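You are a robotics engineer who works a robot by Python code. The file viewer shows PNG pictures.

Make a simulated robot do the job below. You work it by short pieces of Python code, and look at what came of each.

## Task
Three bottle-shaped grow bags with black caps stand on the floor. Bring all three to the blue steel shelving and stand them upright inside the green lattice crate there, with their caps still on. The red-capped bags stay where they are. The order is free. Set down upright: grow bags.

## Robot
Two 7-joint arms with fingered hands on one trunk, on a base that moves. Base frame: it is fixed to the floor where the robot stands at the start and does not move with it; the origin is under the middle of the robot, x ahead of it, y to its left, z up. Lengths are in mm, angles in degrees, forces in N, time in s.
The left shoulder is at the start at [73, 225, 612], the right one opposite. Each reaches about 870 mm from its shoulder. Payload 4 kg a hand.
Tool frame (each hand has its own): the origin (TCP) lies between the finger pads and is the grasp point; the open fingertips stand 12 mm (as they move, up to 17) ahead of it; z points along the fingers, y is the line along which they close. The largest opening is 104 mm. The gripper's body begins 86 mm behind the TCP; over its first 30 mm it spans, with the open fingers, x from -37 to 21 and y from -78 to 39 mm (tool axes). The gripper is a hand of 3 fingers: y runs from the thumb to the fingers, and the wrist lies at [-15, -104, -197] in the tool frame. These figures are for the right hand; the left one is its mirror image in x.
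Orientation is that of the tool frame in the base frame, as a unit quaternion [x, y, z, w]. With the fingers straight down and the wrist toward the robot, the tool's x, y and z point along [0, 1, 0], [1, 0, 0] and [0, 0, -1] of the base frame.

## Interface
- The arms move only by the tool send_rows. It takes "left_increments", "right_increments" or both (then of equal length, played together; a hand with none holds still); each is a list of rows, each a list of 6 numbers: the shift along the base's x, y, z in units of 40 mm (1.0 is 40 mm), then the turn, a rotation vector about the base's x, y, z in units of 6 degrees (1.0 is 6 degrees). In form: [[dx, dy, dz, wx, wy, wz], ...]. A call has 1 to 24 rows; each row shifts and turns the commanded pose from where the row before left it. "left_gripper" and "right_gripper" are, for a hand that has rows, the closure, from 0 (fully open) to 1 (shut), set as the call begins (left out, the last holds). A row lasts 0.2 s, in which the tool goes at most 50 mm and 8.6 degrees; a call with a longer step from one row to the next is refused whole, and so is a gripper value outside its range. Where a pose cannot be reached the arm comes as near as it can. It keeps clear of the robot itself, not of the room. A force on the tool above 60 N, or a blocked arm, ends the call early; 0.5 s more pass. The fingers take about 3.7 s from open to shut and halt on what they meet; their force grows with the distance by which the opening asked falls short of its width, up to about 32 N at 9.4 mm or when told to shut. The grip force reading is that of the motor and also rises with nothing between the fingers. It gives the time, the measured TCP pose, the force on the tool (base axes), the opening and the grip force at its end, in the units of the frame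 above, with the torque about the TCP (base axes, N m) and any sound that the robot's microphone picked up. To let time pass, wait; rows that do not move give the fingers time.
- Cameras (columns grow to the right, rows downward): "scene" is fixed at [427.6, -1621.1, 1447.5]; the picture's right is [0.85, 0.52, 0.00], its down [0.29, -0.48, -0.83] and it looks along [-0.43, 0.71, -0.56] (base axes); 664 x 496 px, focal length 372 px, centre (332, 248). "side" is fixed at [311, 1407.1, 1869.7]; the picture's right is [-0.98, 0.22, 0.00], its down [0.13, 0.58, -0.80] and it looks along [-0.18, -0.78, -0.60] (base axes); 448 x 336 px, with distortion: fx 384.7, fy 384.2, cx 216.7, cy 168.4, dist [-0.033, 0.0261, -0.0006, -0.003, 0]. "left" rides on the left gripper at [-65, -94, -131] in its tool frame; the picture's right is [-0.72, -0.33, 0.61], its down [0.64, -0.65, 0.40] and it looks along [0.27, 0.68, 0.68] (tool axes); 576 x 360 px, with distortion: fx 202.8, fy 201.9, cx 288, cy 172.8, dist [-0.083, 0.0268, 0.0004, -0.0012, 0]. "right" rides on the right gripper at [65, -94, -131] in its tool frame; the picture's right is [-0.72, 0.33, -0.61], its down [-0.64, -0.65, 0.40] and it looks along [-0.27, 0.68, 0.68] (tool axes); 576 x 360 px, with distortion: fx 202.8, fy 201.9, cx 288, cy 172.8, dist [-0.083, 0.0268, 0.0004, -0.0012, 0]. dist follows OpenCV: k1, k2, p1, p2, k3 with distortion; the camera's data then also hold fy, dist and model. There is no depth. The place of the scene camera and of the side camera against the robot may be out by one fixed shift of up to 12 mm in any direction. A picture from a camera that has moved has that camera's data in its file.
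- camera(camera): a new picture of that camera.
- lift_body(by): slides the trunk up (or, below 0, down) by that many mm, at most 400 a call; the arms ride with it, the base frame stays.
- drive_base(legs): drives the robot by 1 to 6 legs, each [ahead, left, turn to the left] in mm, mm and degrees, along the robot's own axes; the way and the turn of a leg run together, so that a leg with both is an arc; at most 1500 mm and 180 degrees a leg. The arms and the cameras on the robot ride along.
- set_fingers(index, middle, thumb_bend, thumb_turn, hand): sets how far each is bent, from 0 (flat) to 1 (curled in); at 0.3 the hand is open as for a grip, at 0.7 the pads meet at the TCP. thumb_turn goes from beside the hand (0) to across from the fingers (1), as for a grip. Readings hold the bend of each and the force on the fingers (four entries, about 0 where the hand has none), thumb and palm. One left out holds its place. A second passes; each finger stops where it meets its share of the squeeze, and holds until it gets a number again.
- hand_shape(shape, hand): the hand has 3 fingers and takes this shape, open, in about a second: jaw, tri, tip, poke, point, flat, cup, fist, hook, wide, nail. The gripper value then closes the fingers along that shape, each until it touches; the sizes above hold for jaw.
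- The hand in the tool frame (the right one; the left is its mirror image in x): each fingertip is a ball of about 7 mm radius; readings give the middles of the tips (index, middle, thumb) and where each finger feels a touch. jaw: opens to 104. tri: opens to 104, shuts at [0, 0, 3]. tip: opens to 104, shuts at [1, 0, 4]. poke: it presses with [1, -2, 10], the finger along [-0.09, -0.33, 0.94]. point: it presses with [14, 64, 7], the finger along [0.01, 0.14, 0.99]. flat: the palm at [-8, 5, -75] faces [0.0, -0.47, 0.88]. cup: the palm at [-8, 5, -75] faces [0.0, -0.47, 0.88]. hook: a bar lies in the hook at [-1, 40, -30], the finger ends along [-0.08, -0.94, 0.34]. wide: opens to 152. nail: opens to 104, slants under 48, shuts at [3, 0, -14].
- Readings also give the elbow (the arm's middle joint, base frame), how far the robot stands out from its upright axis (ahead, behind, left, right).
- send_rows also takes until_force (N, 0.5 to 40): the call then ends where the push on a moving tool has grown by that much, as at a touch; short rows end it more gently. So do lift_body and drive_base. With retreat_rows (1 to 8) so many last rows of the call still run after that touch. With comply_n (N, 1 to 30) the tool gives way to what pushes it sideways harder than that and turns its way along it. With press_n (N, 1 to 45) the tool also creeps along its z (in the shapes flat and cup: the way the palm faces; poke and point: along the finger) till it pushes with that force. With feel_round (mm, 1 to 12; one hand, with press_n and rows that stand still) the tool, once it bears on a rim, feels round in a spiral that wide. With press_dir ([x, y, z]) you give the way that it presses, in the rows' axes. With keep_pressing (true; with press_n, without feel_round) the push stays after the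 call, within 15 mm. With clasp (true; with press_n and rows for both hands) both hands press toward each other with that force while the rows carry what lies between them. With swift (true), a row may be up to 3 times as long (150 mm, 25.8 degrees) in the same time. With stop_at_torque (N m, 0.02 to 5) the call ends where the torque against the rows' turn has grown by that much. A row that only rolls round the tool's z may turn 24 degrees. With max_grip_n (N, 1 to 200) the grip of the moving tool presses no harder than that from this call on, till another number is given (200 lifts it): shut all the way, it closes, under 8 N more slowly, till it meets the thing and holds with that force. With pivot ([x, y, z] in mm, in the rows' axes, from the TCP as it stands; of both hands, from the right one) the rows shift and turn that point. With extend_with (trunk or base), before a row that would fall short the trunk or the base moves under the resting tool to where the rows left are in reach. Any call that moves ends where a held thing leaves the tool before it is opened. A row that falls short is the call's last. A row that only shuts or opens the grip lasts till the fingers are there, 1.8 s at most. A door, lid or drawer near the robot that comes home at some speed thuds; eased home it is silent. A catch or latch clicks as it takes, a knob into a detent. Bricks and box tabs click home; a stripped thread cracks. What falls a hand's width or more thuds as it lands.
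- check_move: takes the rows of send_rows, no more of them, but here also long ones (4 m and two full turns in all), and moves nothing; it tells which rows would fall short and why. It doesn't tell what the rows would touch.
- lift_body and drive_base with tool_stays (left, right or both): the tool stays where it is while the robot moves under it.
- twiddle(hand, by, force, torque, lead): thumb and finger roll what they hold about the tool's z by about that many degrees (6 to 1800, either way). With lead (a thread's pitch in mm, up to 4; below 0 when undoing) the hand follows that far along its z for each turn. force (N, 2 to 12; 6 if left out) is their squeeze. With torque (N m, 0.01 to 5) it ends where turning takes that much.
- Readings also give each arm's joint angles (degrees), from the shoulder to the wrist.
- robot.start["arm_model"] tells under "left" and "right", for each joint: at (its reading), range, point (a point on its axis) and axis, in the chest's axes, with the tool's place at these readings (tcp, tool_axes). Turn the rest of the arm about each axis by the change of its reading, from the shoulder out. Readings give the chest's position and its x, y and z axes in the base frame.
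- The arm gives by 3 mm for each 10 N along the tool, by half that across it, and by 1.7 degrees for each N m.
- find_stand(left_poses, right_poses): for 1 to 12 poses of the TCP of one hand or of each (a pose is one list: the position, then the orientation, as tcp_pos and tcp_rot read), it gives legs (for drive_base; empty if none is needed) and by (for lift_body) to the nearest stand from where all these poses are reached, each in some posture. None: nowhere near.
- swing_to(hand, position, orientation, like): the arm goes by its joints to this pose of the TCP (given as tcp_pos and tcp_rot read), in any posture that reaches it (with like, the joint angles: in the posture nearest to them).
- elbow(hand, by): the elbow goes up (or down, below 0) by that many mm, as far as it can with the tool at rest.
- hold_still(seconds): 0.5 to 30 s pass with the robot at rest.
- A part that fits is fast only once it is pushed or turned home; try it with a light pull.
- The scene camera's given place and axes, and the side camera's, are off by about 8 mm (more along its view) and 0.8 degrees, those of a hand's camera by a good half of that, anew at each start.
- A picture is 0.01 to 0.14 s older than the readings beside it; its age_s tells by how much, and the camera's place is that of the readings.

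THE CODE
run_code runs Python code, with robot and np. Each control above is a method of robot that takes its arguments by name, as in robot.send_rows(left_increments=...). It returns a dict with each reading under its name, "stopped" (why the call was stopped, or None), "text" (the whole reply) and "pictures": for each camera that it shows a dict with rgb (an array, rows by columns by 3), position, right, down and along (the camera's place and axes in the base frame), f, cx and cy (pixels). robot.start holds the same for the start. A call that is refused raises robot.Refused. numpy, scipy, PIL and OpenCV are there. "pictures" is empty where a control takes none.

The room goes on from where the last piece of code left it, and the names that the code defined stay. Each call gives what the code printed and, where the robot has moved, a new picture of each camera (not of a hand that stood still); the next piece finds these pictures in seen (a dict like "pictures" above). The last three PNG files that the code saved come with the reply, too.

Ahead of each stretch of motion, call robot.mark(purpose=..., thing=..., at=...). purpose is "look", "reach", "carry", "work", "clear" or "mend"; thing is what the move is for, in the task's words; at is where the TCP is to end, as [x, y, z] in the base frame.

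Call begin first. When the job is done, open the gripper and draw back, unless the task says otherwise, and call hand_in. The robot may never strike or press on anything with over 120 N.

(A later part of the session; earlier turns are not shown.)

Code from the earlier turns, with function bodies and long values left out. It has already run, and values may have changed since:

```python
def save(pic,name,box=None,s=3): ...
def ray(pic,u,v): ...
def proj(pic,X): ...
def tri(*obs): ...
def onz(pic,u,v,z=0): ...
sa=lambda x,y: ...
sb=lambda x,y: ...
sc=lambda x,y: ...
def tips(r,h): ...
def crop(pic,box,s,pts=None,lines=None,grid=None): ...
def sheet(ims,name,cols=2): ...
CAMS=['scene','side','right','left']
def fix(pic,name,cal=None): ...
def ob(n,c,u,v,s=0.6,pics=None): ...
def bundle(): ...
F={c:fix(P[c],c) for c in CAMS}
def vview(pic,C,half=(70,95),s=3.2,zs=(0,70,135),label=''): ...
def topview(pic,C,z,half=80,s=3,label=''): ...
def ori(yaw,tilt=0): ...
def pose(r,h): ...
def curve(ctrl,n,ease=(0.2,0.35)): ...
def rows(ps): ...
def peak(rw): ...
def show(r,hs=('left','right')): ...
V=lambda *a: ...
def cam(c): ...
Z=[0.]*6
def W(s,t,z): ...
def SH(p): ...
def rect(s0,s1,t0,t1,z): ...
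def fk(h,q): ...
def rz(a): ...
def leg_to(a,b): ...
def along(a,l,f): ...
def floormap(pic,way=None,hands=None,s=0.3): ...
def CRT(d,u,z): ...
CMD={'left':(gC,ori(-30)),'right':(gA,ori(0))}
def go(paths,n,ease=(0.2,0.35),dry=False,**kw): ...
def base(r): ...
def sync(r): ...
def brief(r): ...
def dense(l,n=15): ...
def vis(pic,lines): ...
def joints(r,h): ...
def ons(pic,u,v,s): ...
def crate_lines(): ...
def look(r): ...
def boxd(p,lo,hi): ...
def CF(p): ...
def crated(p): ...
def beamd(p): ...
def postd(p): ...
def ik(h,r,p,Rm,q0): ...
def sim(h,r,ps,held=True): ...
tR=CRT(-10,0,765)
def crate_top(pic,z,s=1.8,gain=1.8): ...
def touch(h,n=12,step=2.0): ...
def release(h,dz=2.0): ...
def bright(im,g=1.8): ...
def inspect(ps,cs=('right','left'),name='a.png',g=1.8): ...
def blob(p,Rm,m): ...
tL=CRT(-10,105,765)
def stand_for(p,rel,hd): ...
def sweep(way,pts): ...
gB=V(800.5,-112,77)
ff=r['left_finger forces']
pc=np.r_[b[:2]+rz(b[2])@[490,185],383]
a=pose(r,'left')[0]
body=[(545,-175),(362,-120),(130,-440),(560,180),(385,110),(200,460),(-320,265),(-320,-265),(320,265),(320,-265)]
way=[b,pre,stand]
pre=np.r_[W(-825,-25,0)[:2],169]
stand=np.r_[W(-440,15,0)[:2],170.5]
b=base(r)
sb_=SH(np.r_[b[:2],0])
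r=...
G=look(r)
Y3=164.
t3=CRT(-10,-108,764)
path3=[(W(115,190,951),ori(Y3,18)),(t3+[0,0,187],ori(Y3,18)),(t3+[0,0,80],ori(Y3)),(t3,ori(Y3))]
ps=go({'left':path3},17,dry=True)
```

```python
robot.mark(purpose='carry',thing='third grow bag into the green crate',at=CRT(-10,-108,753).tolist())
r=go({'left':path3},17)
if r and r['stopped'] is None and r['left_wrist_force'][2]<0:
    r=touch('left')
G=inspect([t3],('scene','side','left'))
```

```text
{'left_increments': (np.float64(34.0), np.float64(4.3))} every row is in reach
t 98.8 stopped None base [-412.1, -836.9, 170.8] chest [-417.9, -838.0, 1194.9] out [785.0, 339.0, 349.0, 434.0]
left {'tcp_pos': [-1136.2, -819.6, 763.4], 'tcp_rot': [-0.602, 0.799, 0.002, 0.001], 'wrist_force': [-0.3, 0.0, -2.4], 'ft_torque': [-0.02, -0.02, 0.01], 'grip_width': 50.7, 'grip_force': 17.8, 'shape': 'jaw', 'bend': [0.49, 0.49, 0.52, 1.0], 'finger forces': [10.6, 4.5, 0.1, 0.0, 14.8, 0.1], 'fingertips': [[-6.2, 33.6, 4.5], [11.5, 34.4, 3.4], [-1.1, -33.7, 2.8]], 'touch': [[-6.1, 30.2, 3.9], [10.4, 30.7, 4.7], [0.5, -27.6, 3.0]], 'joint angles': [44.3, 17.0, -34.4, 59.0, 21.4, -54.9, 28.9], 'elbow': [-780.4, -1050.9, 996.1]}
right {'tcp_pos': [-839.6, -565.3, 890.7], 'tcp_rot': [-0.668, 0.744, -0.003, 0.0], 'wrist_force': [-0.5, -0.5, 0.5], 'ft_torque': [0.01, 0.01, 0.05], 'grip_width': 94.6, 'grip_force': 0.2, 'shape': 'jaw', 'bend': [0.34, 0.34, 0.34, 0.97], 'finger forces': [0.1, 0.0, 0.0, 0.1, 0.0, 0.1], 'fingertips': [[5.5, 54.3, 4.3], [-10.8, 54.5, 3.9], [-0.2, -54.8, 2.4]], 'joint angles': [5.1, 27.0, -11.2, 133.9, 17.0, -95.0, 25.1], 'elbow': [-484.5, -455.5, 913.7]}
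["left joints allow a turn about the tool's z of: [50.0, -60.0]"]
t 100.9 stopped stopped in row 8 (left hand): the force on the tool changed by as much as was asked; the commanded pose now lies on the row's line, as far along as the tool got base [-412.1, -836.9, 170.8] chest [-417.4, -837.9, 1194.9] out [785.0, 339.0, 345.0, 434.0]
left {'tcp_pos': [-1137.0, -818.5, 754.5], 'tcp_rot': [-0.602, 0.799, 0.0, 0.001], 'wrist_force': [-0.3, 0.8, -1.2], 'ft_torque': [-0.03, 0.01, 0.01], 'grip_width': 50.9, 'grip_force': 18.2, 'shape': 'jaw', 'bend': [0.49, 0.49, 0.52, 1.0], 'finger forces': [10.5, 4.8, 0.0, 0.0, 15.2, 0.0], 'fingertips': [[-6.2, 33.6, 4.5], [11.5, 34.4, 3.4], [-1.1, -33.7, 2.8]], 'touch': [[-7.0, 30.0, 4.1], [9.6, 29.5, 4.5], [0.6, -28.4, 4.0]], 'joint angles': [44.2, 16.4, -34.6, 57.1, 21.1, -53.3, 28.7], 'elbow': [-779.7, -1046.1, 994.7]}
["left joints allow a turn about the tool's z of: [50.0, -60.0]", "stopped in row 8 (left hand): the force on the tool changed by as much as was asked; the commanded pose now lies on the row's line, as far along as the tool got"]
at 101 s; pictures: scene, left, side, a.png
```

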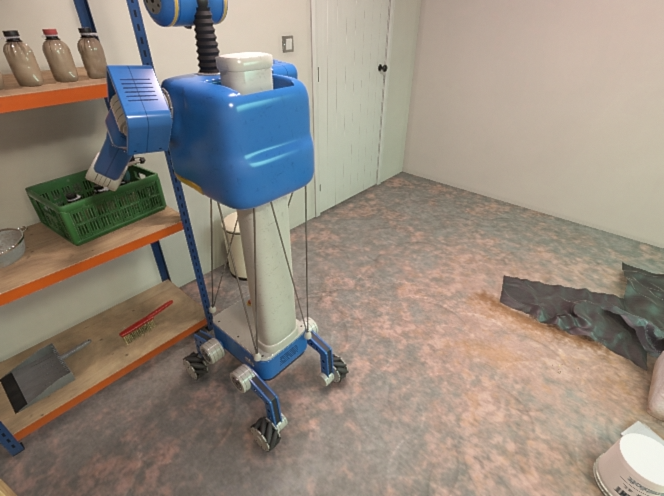

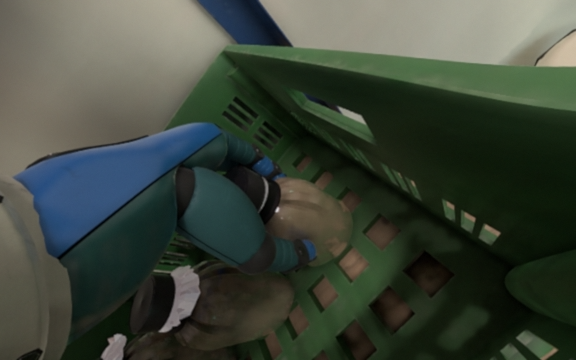

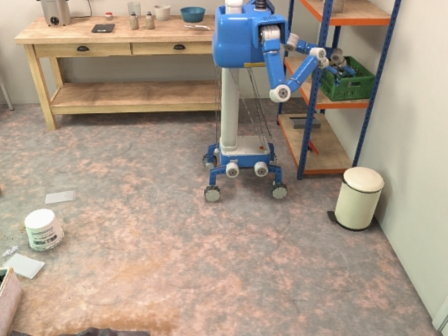

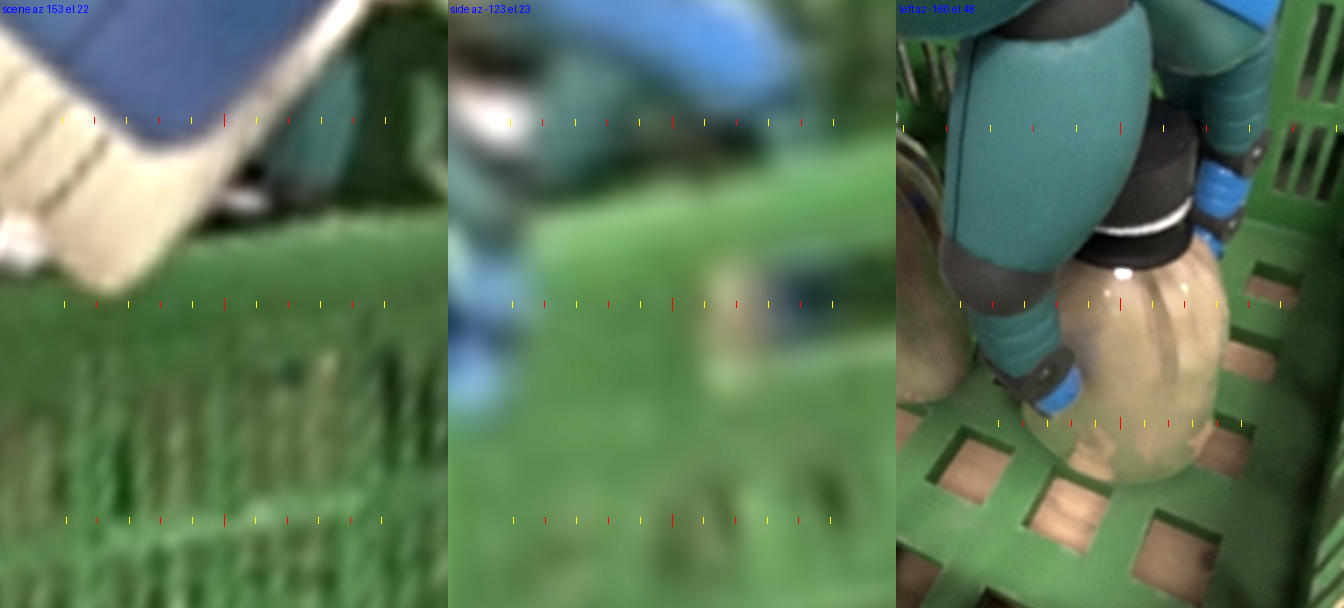

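```python
end=W(25,205,895)
robot.mark(purpose='clear',thing='third grow bag',at=end.tolist())
r=release('left',1.5)
if r['stopped'] is None and max(r['left_finger forces'])<0.5:
    p0=CMD['left'][0]
    r=go({'left':[(p0+[0,0,70],ori(Y3)),(V(p0[0],p0[1],897),ori(Y3)),(end,ori(Y3))]},14,(0.25,0.3))
G={c:cam(c) for c in CAMS}
sheet([bright(vview(G[c],V(p[0],p[1],750),zs=(676,750,811),label=c),1.6) for c in ('left','scene') for p in (tL,tR,t3)],'a.png',3)
crop(G['left'],(0,0,576,360),2.5,lines=vis(G['left'],crate_lines())).save('b.png')
sheet([crop(F['scene'],(0,0,220,440),3),crop(G['scene'],(0,0,220,440),3)],'c.png')
```

```text
t 102.3 stopped None base [-412.1, -836.9, 170.8] chest [-417.4, -837.9, 1194.9] out [792.0, 339.0, 345.0, 434.0]
left {'tcp_pos': [-1135.2, -821.9, 752.3], 'tcp_rot': [-0.602, 0.799, 0.001, 0.0], 'wrist_force': [-0.4, 0.6, 0.6], 'mean force': [-0.05, 0.45, 0.51], 'ft_torque': [0.01, 0.01, -0.02], 'grip_width': 91.5, 'grip_force': 0.0, 'shape': 'jaw', 'bend': [0.34, 0.34, 0.35, 0.98], 'finger forces': [0.0, 0.0, 0.1, 0.0, 0.0, 0.0], 'fingertips': [[-5.7, 54.2, 4.3], [10.7, 54.4, 4.0], [-0.6, -55.3, 3.1]], 'joint angles': [44.1, 16.4, -34.6, 56.8, 21.1, -52.9, 28.6], 'elbow': [-778.2, -1047.4, 992.2]}
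["left joints allow a turn about the tool's z of: [50.0, -60.0]"]
{'left_increments': (np.float64(34.5), np.float64(0.0))} every row is in reach
t 106.1 stopped None base [-412.1, -836.9, 170.8] chest [-415.2, -837.3, 1196.6] out [549.0, 340.0, 505.0, 434.0]
left {'tcp_pos': [-908.1, -943.1, 894.9], 'tcp_rot': [-0.602, 0.798, -0.001, 0.002], 'wrist_force': [0.2, -0.4, 0.6], 'ft_torque': [0.01, 0.01, -0.04], 'grip_width': 91.9, 'grip_force': 0.1, 'shape': 'jaw', 'bend': [0.34, 0.34, 0.35, 0.98], 'finger forces': [0.0, 0.0, 0.0, 0.0, 0.1, 0.1], 'fingertips': [[-5.7, 54.2, 4.3], [10.7, 54.4, 4.0], [-0.6, -55.3, 3.1]], 'joint angles': [13.1, 42.3, -22.4, 132.6, 25.9, -88.8, 39.5], 'elbow': [-649.0, -1233.7, 966.4]}
right {'tcp_pos': [-839.4, -565.8, 891.0], 'tcp_rot': [-0.668, 0.744, -0.002, 0.001], 'wrist_force': [-0.4, -0.4, 0.0], 'ft_torque': [0.0, 0.01, 0.0], 'grip_width': 94.6, 'grip_force': 0.1, 'shape': 'jaw', 'bend': [0.34, 0.34, 0.34, 0.97], 'finger forces': [0.0, 0.0, 0.1, 0.0, 0.0, 0.1], 'fingertips': [[5.5, 54.3, 4.3], [-10.8, 54.5, 3.9], [-0.2, -54.8, 2.4]], 'joint angles': [5.1, 26.9, -11.2, 133.7, 17.0, -94.9, 25.1], 'elbow': [-484.5, -455.5, 913.7]}
["left joints allow a turn about the tool's z of: [230.0, -40.0]"]
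at 106 s; pictures: scene, left, side, a.png, b.png, c.png
```

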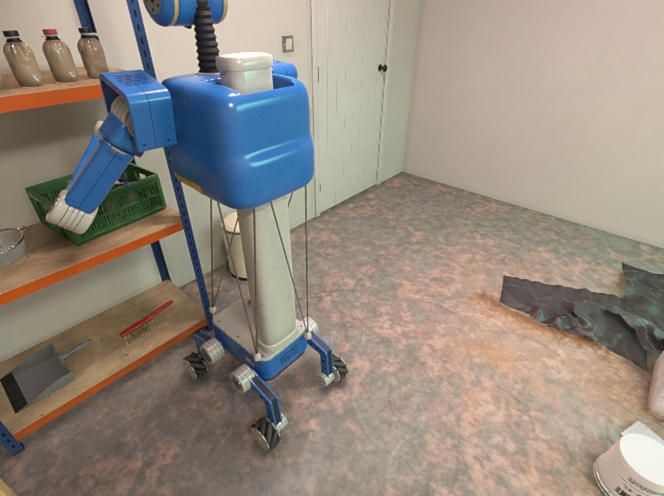

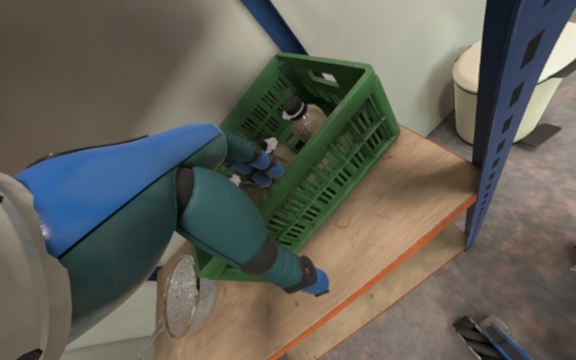

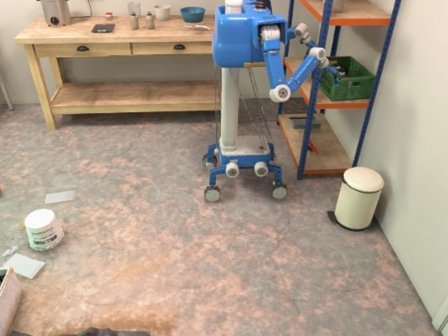

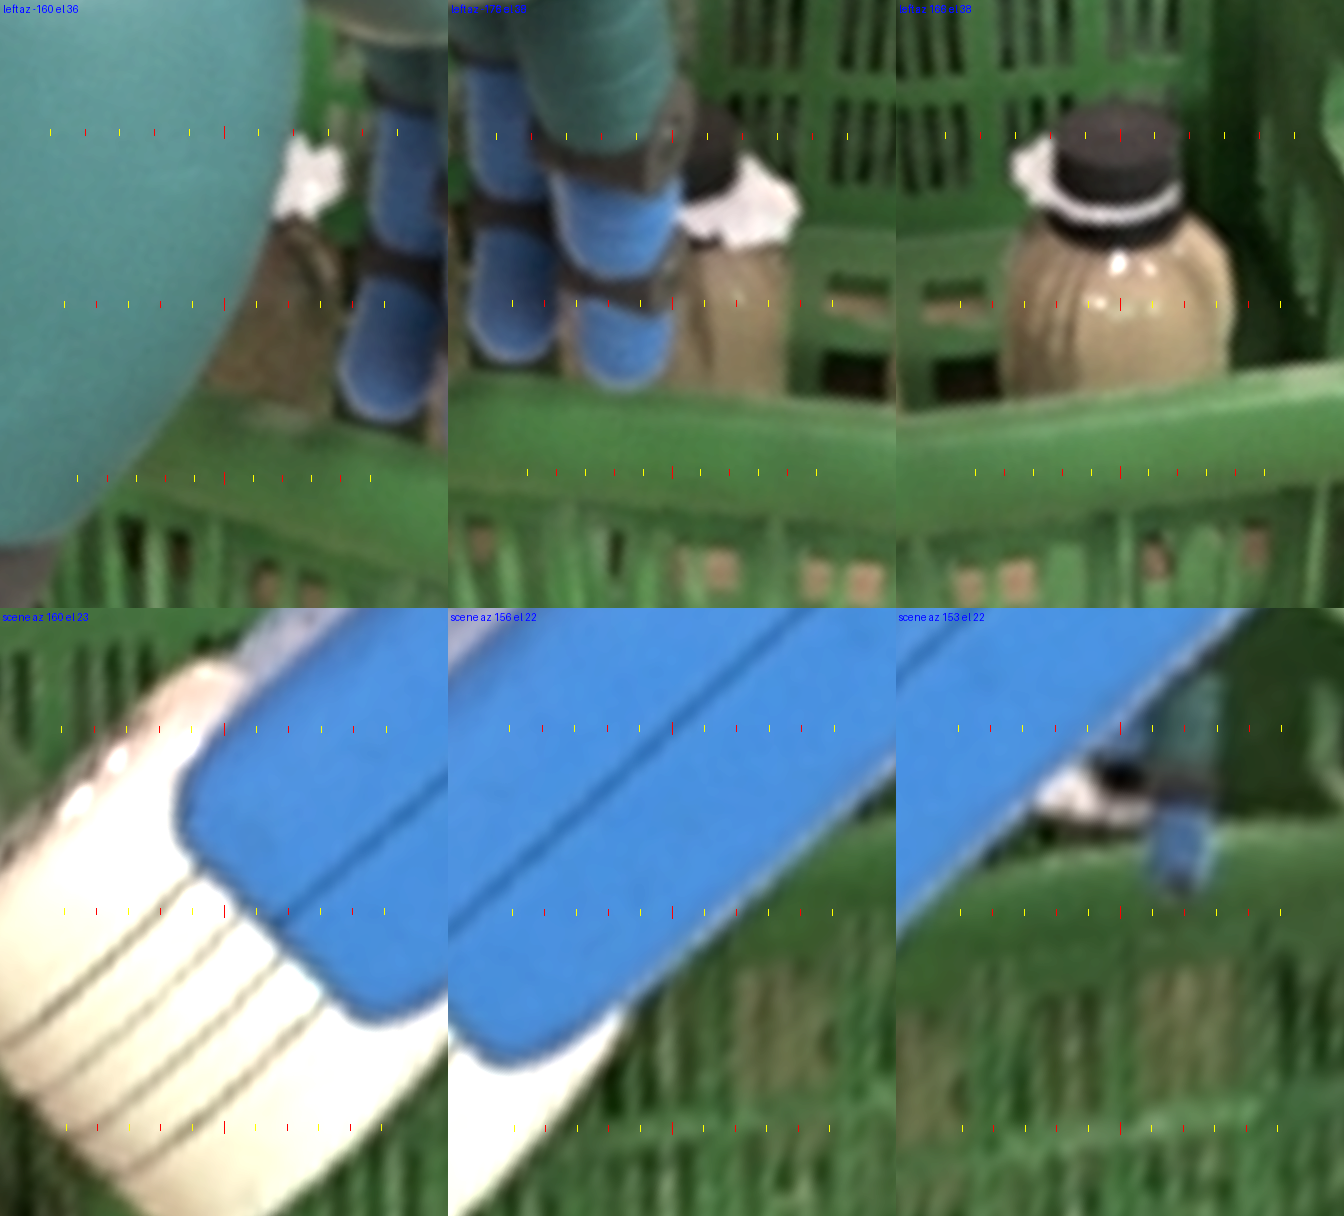

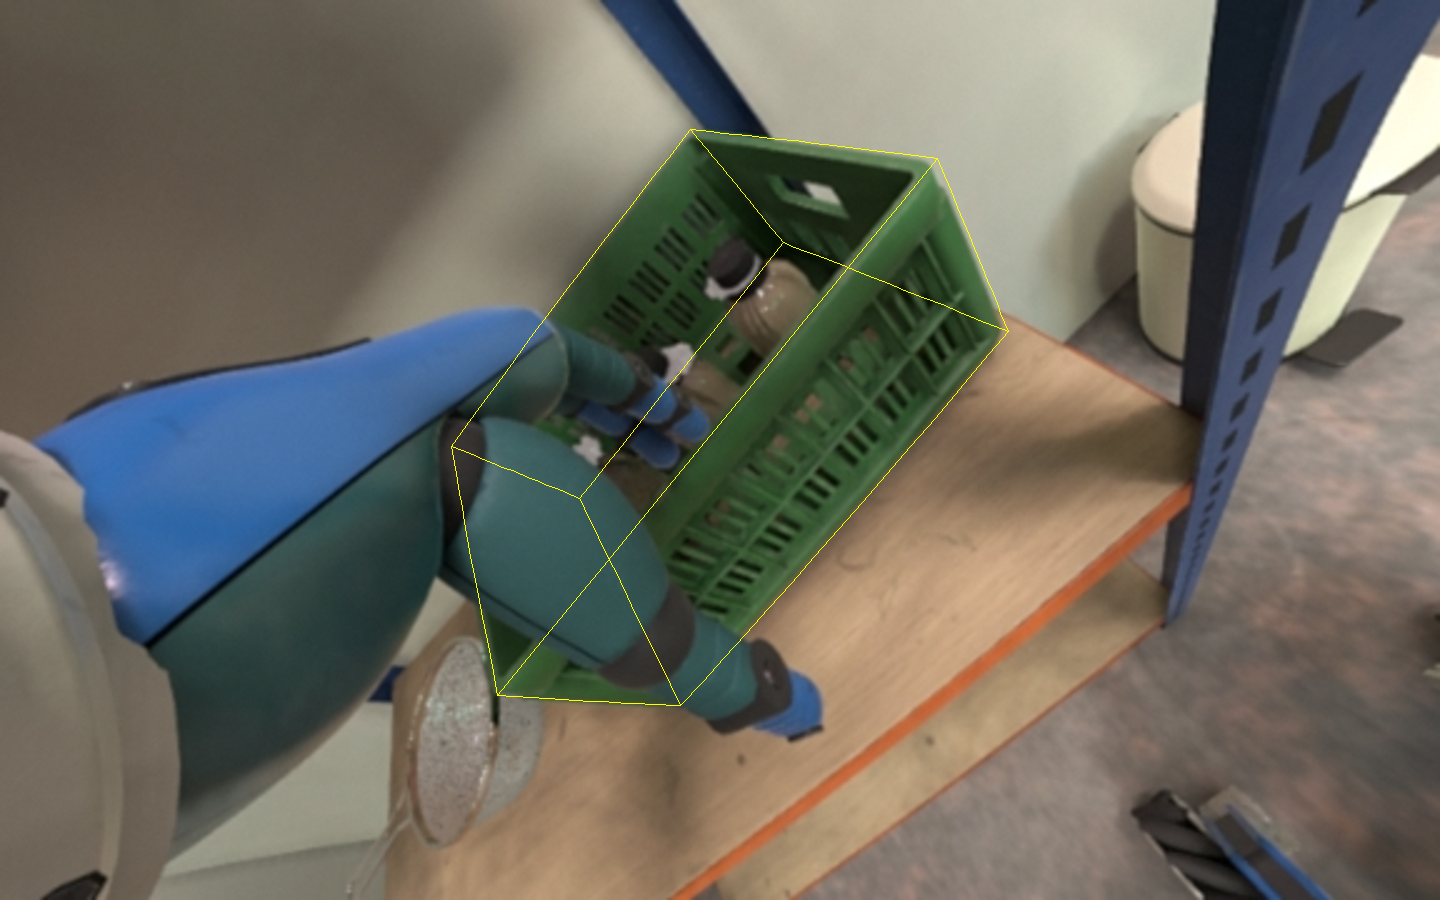

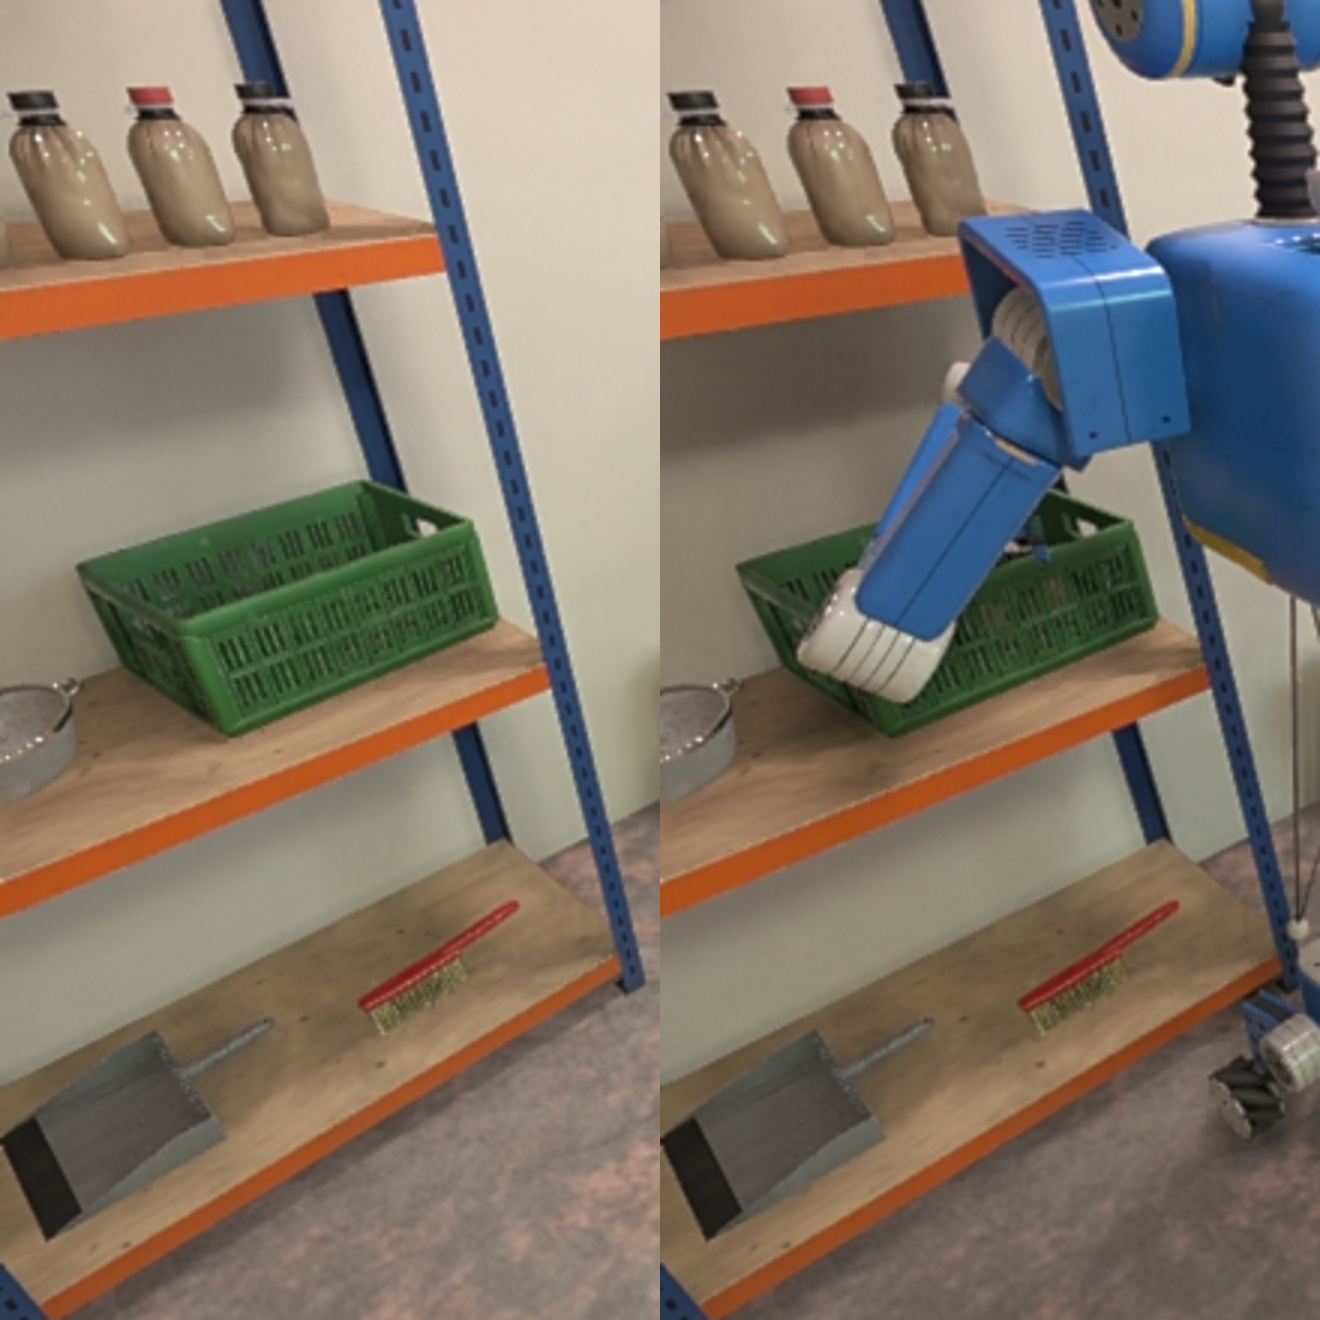

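```python
robot.mark(purpose='clear',thing='blue steel shelving',at=W(-155,205,895).tolist())
r=robot.drive_base(legs=[[-180,0,0]]);brief(r)
G={c:cam(c) for c in CAMS}
sheet([bright(vview(G[c],V(p[0],p[1],750),zs=(676,750,811),label=c),1.6) for c in ('left','side') for p in (tL,tR,t3)],'a.png',3)
sheet([crop(F['side'],(0,0,448,336),2),crop(G['side'],(0,0,448,336),2)],'b.png')
```

```text
107.8 None [-234.6, -868.7, 170.5] [-239.5 -867.1  170.7] [([-733.3, -970.9, 892.3], 91.9, [0.0, 0.0, 0.0, 0.0, 0.0, 0.0]), ([-663.1, -593.5, 888.2], 94.6, [0.0, 0.0, 0.0, 0.0, 0.0, 0.0])]
at 108 s; pictures: scene, right, left, side, a.png, b.png
```

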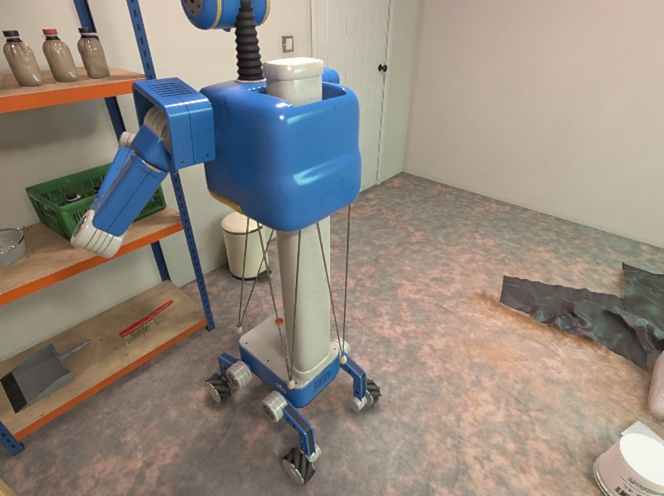

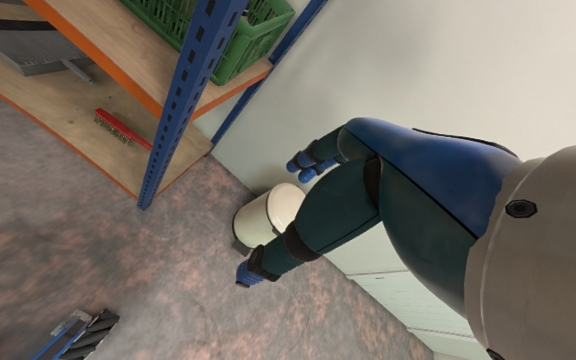

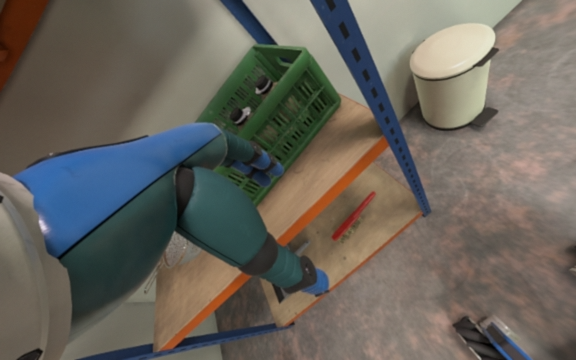

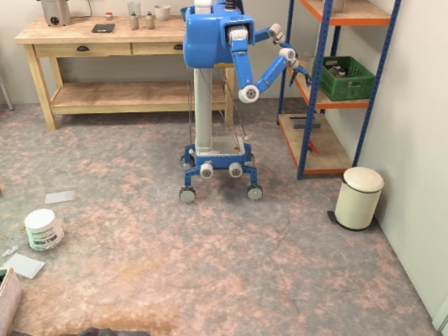

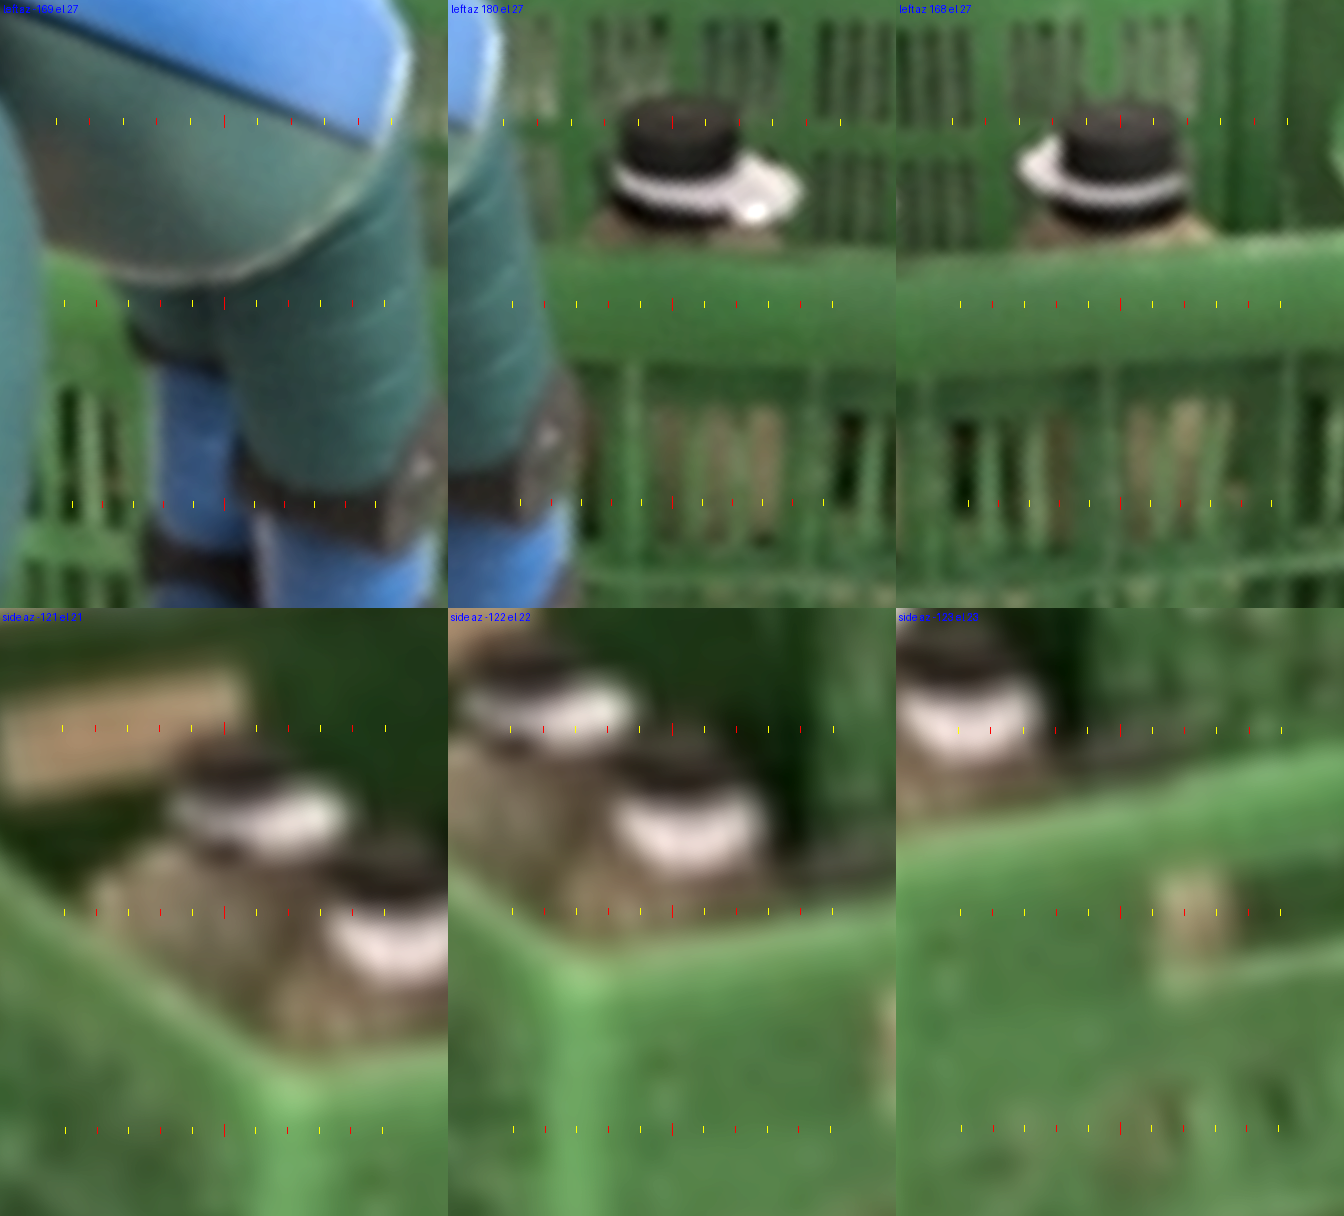

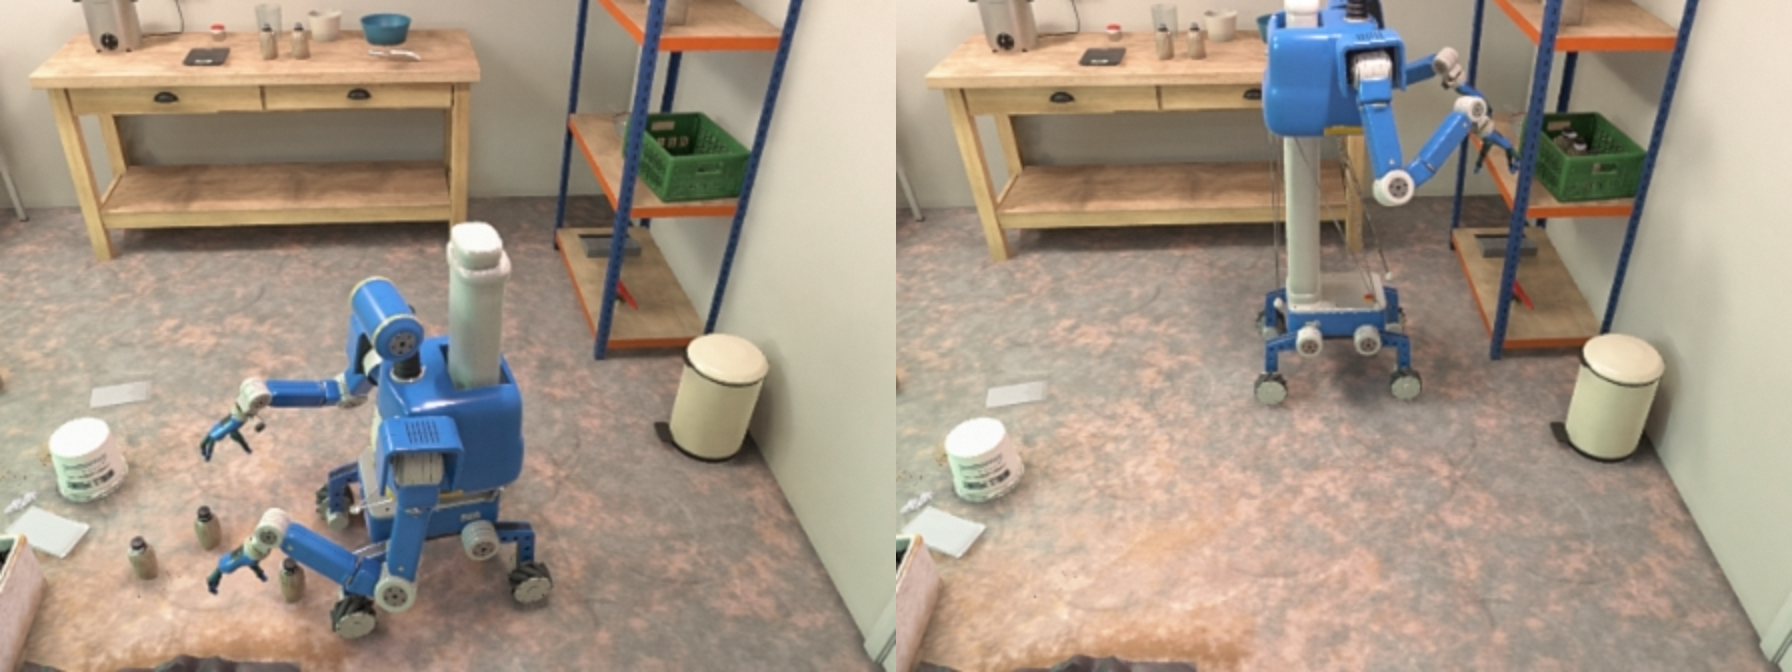

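Request:
hand_in()

```text
Handed in.
```

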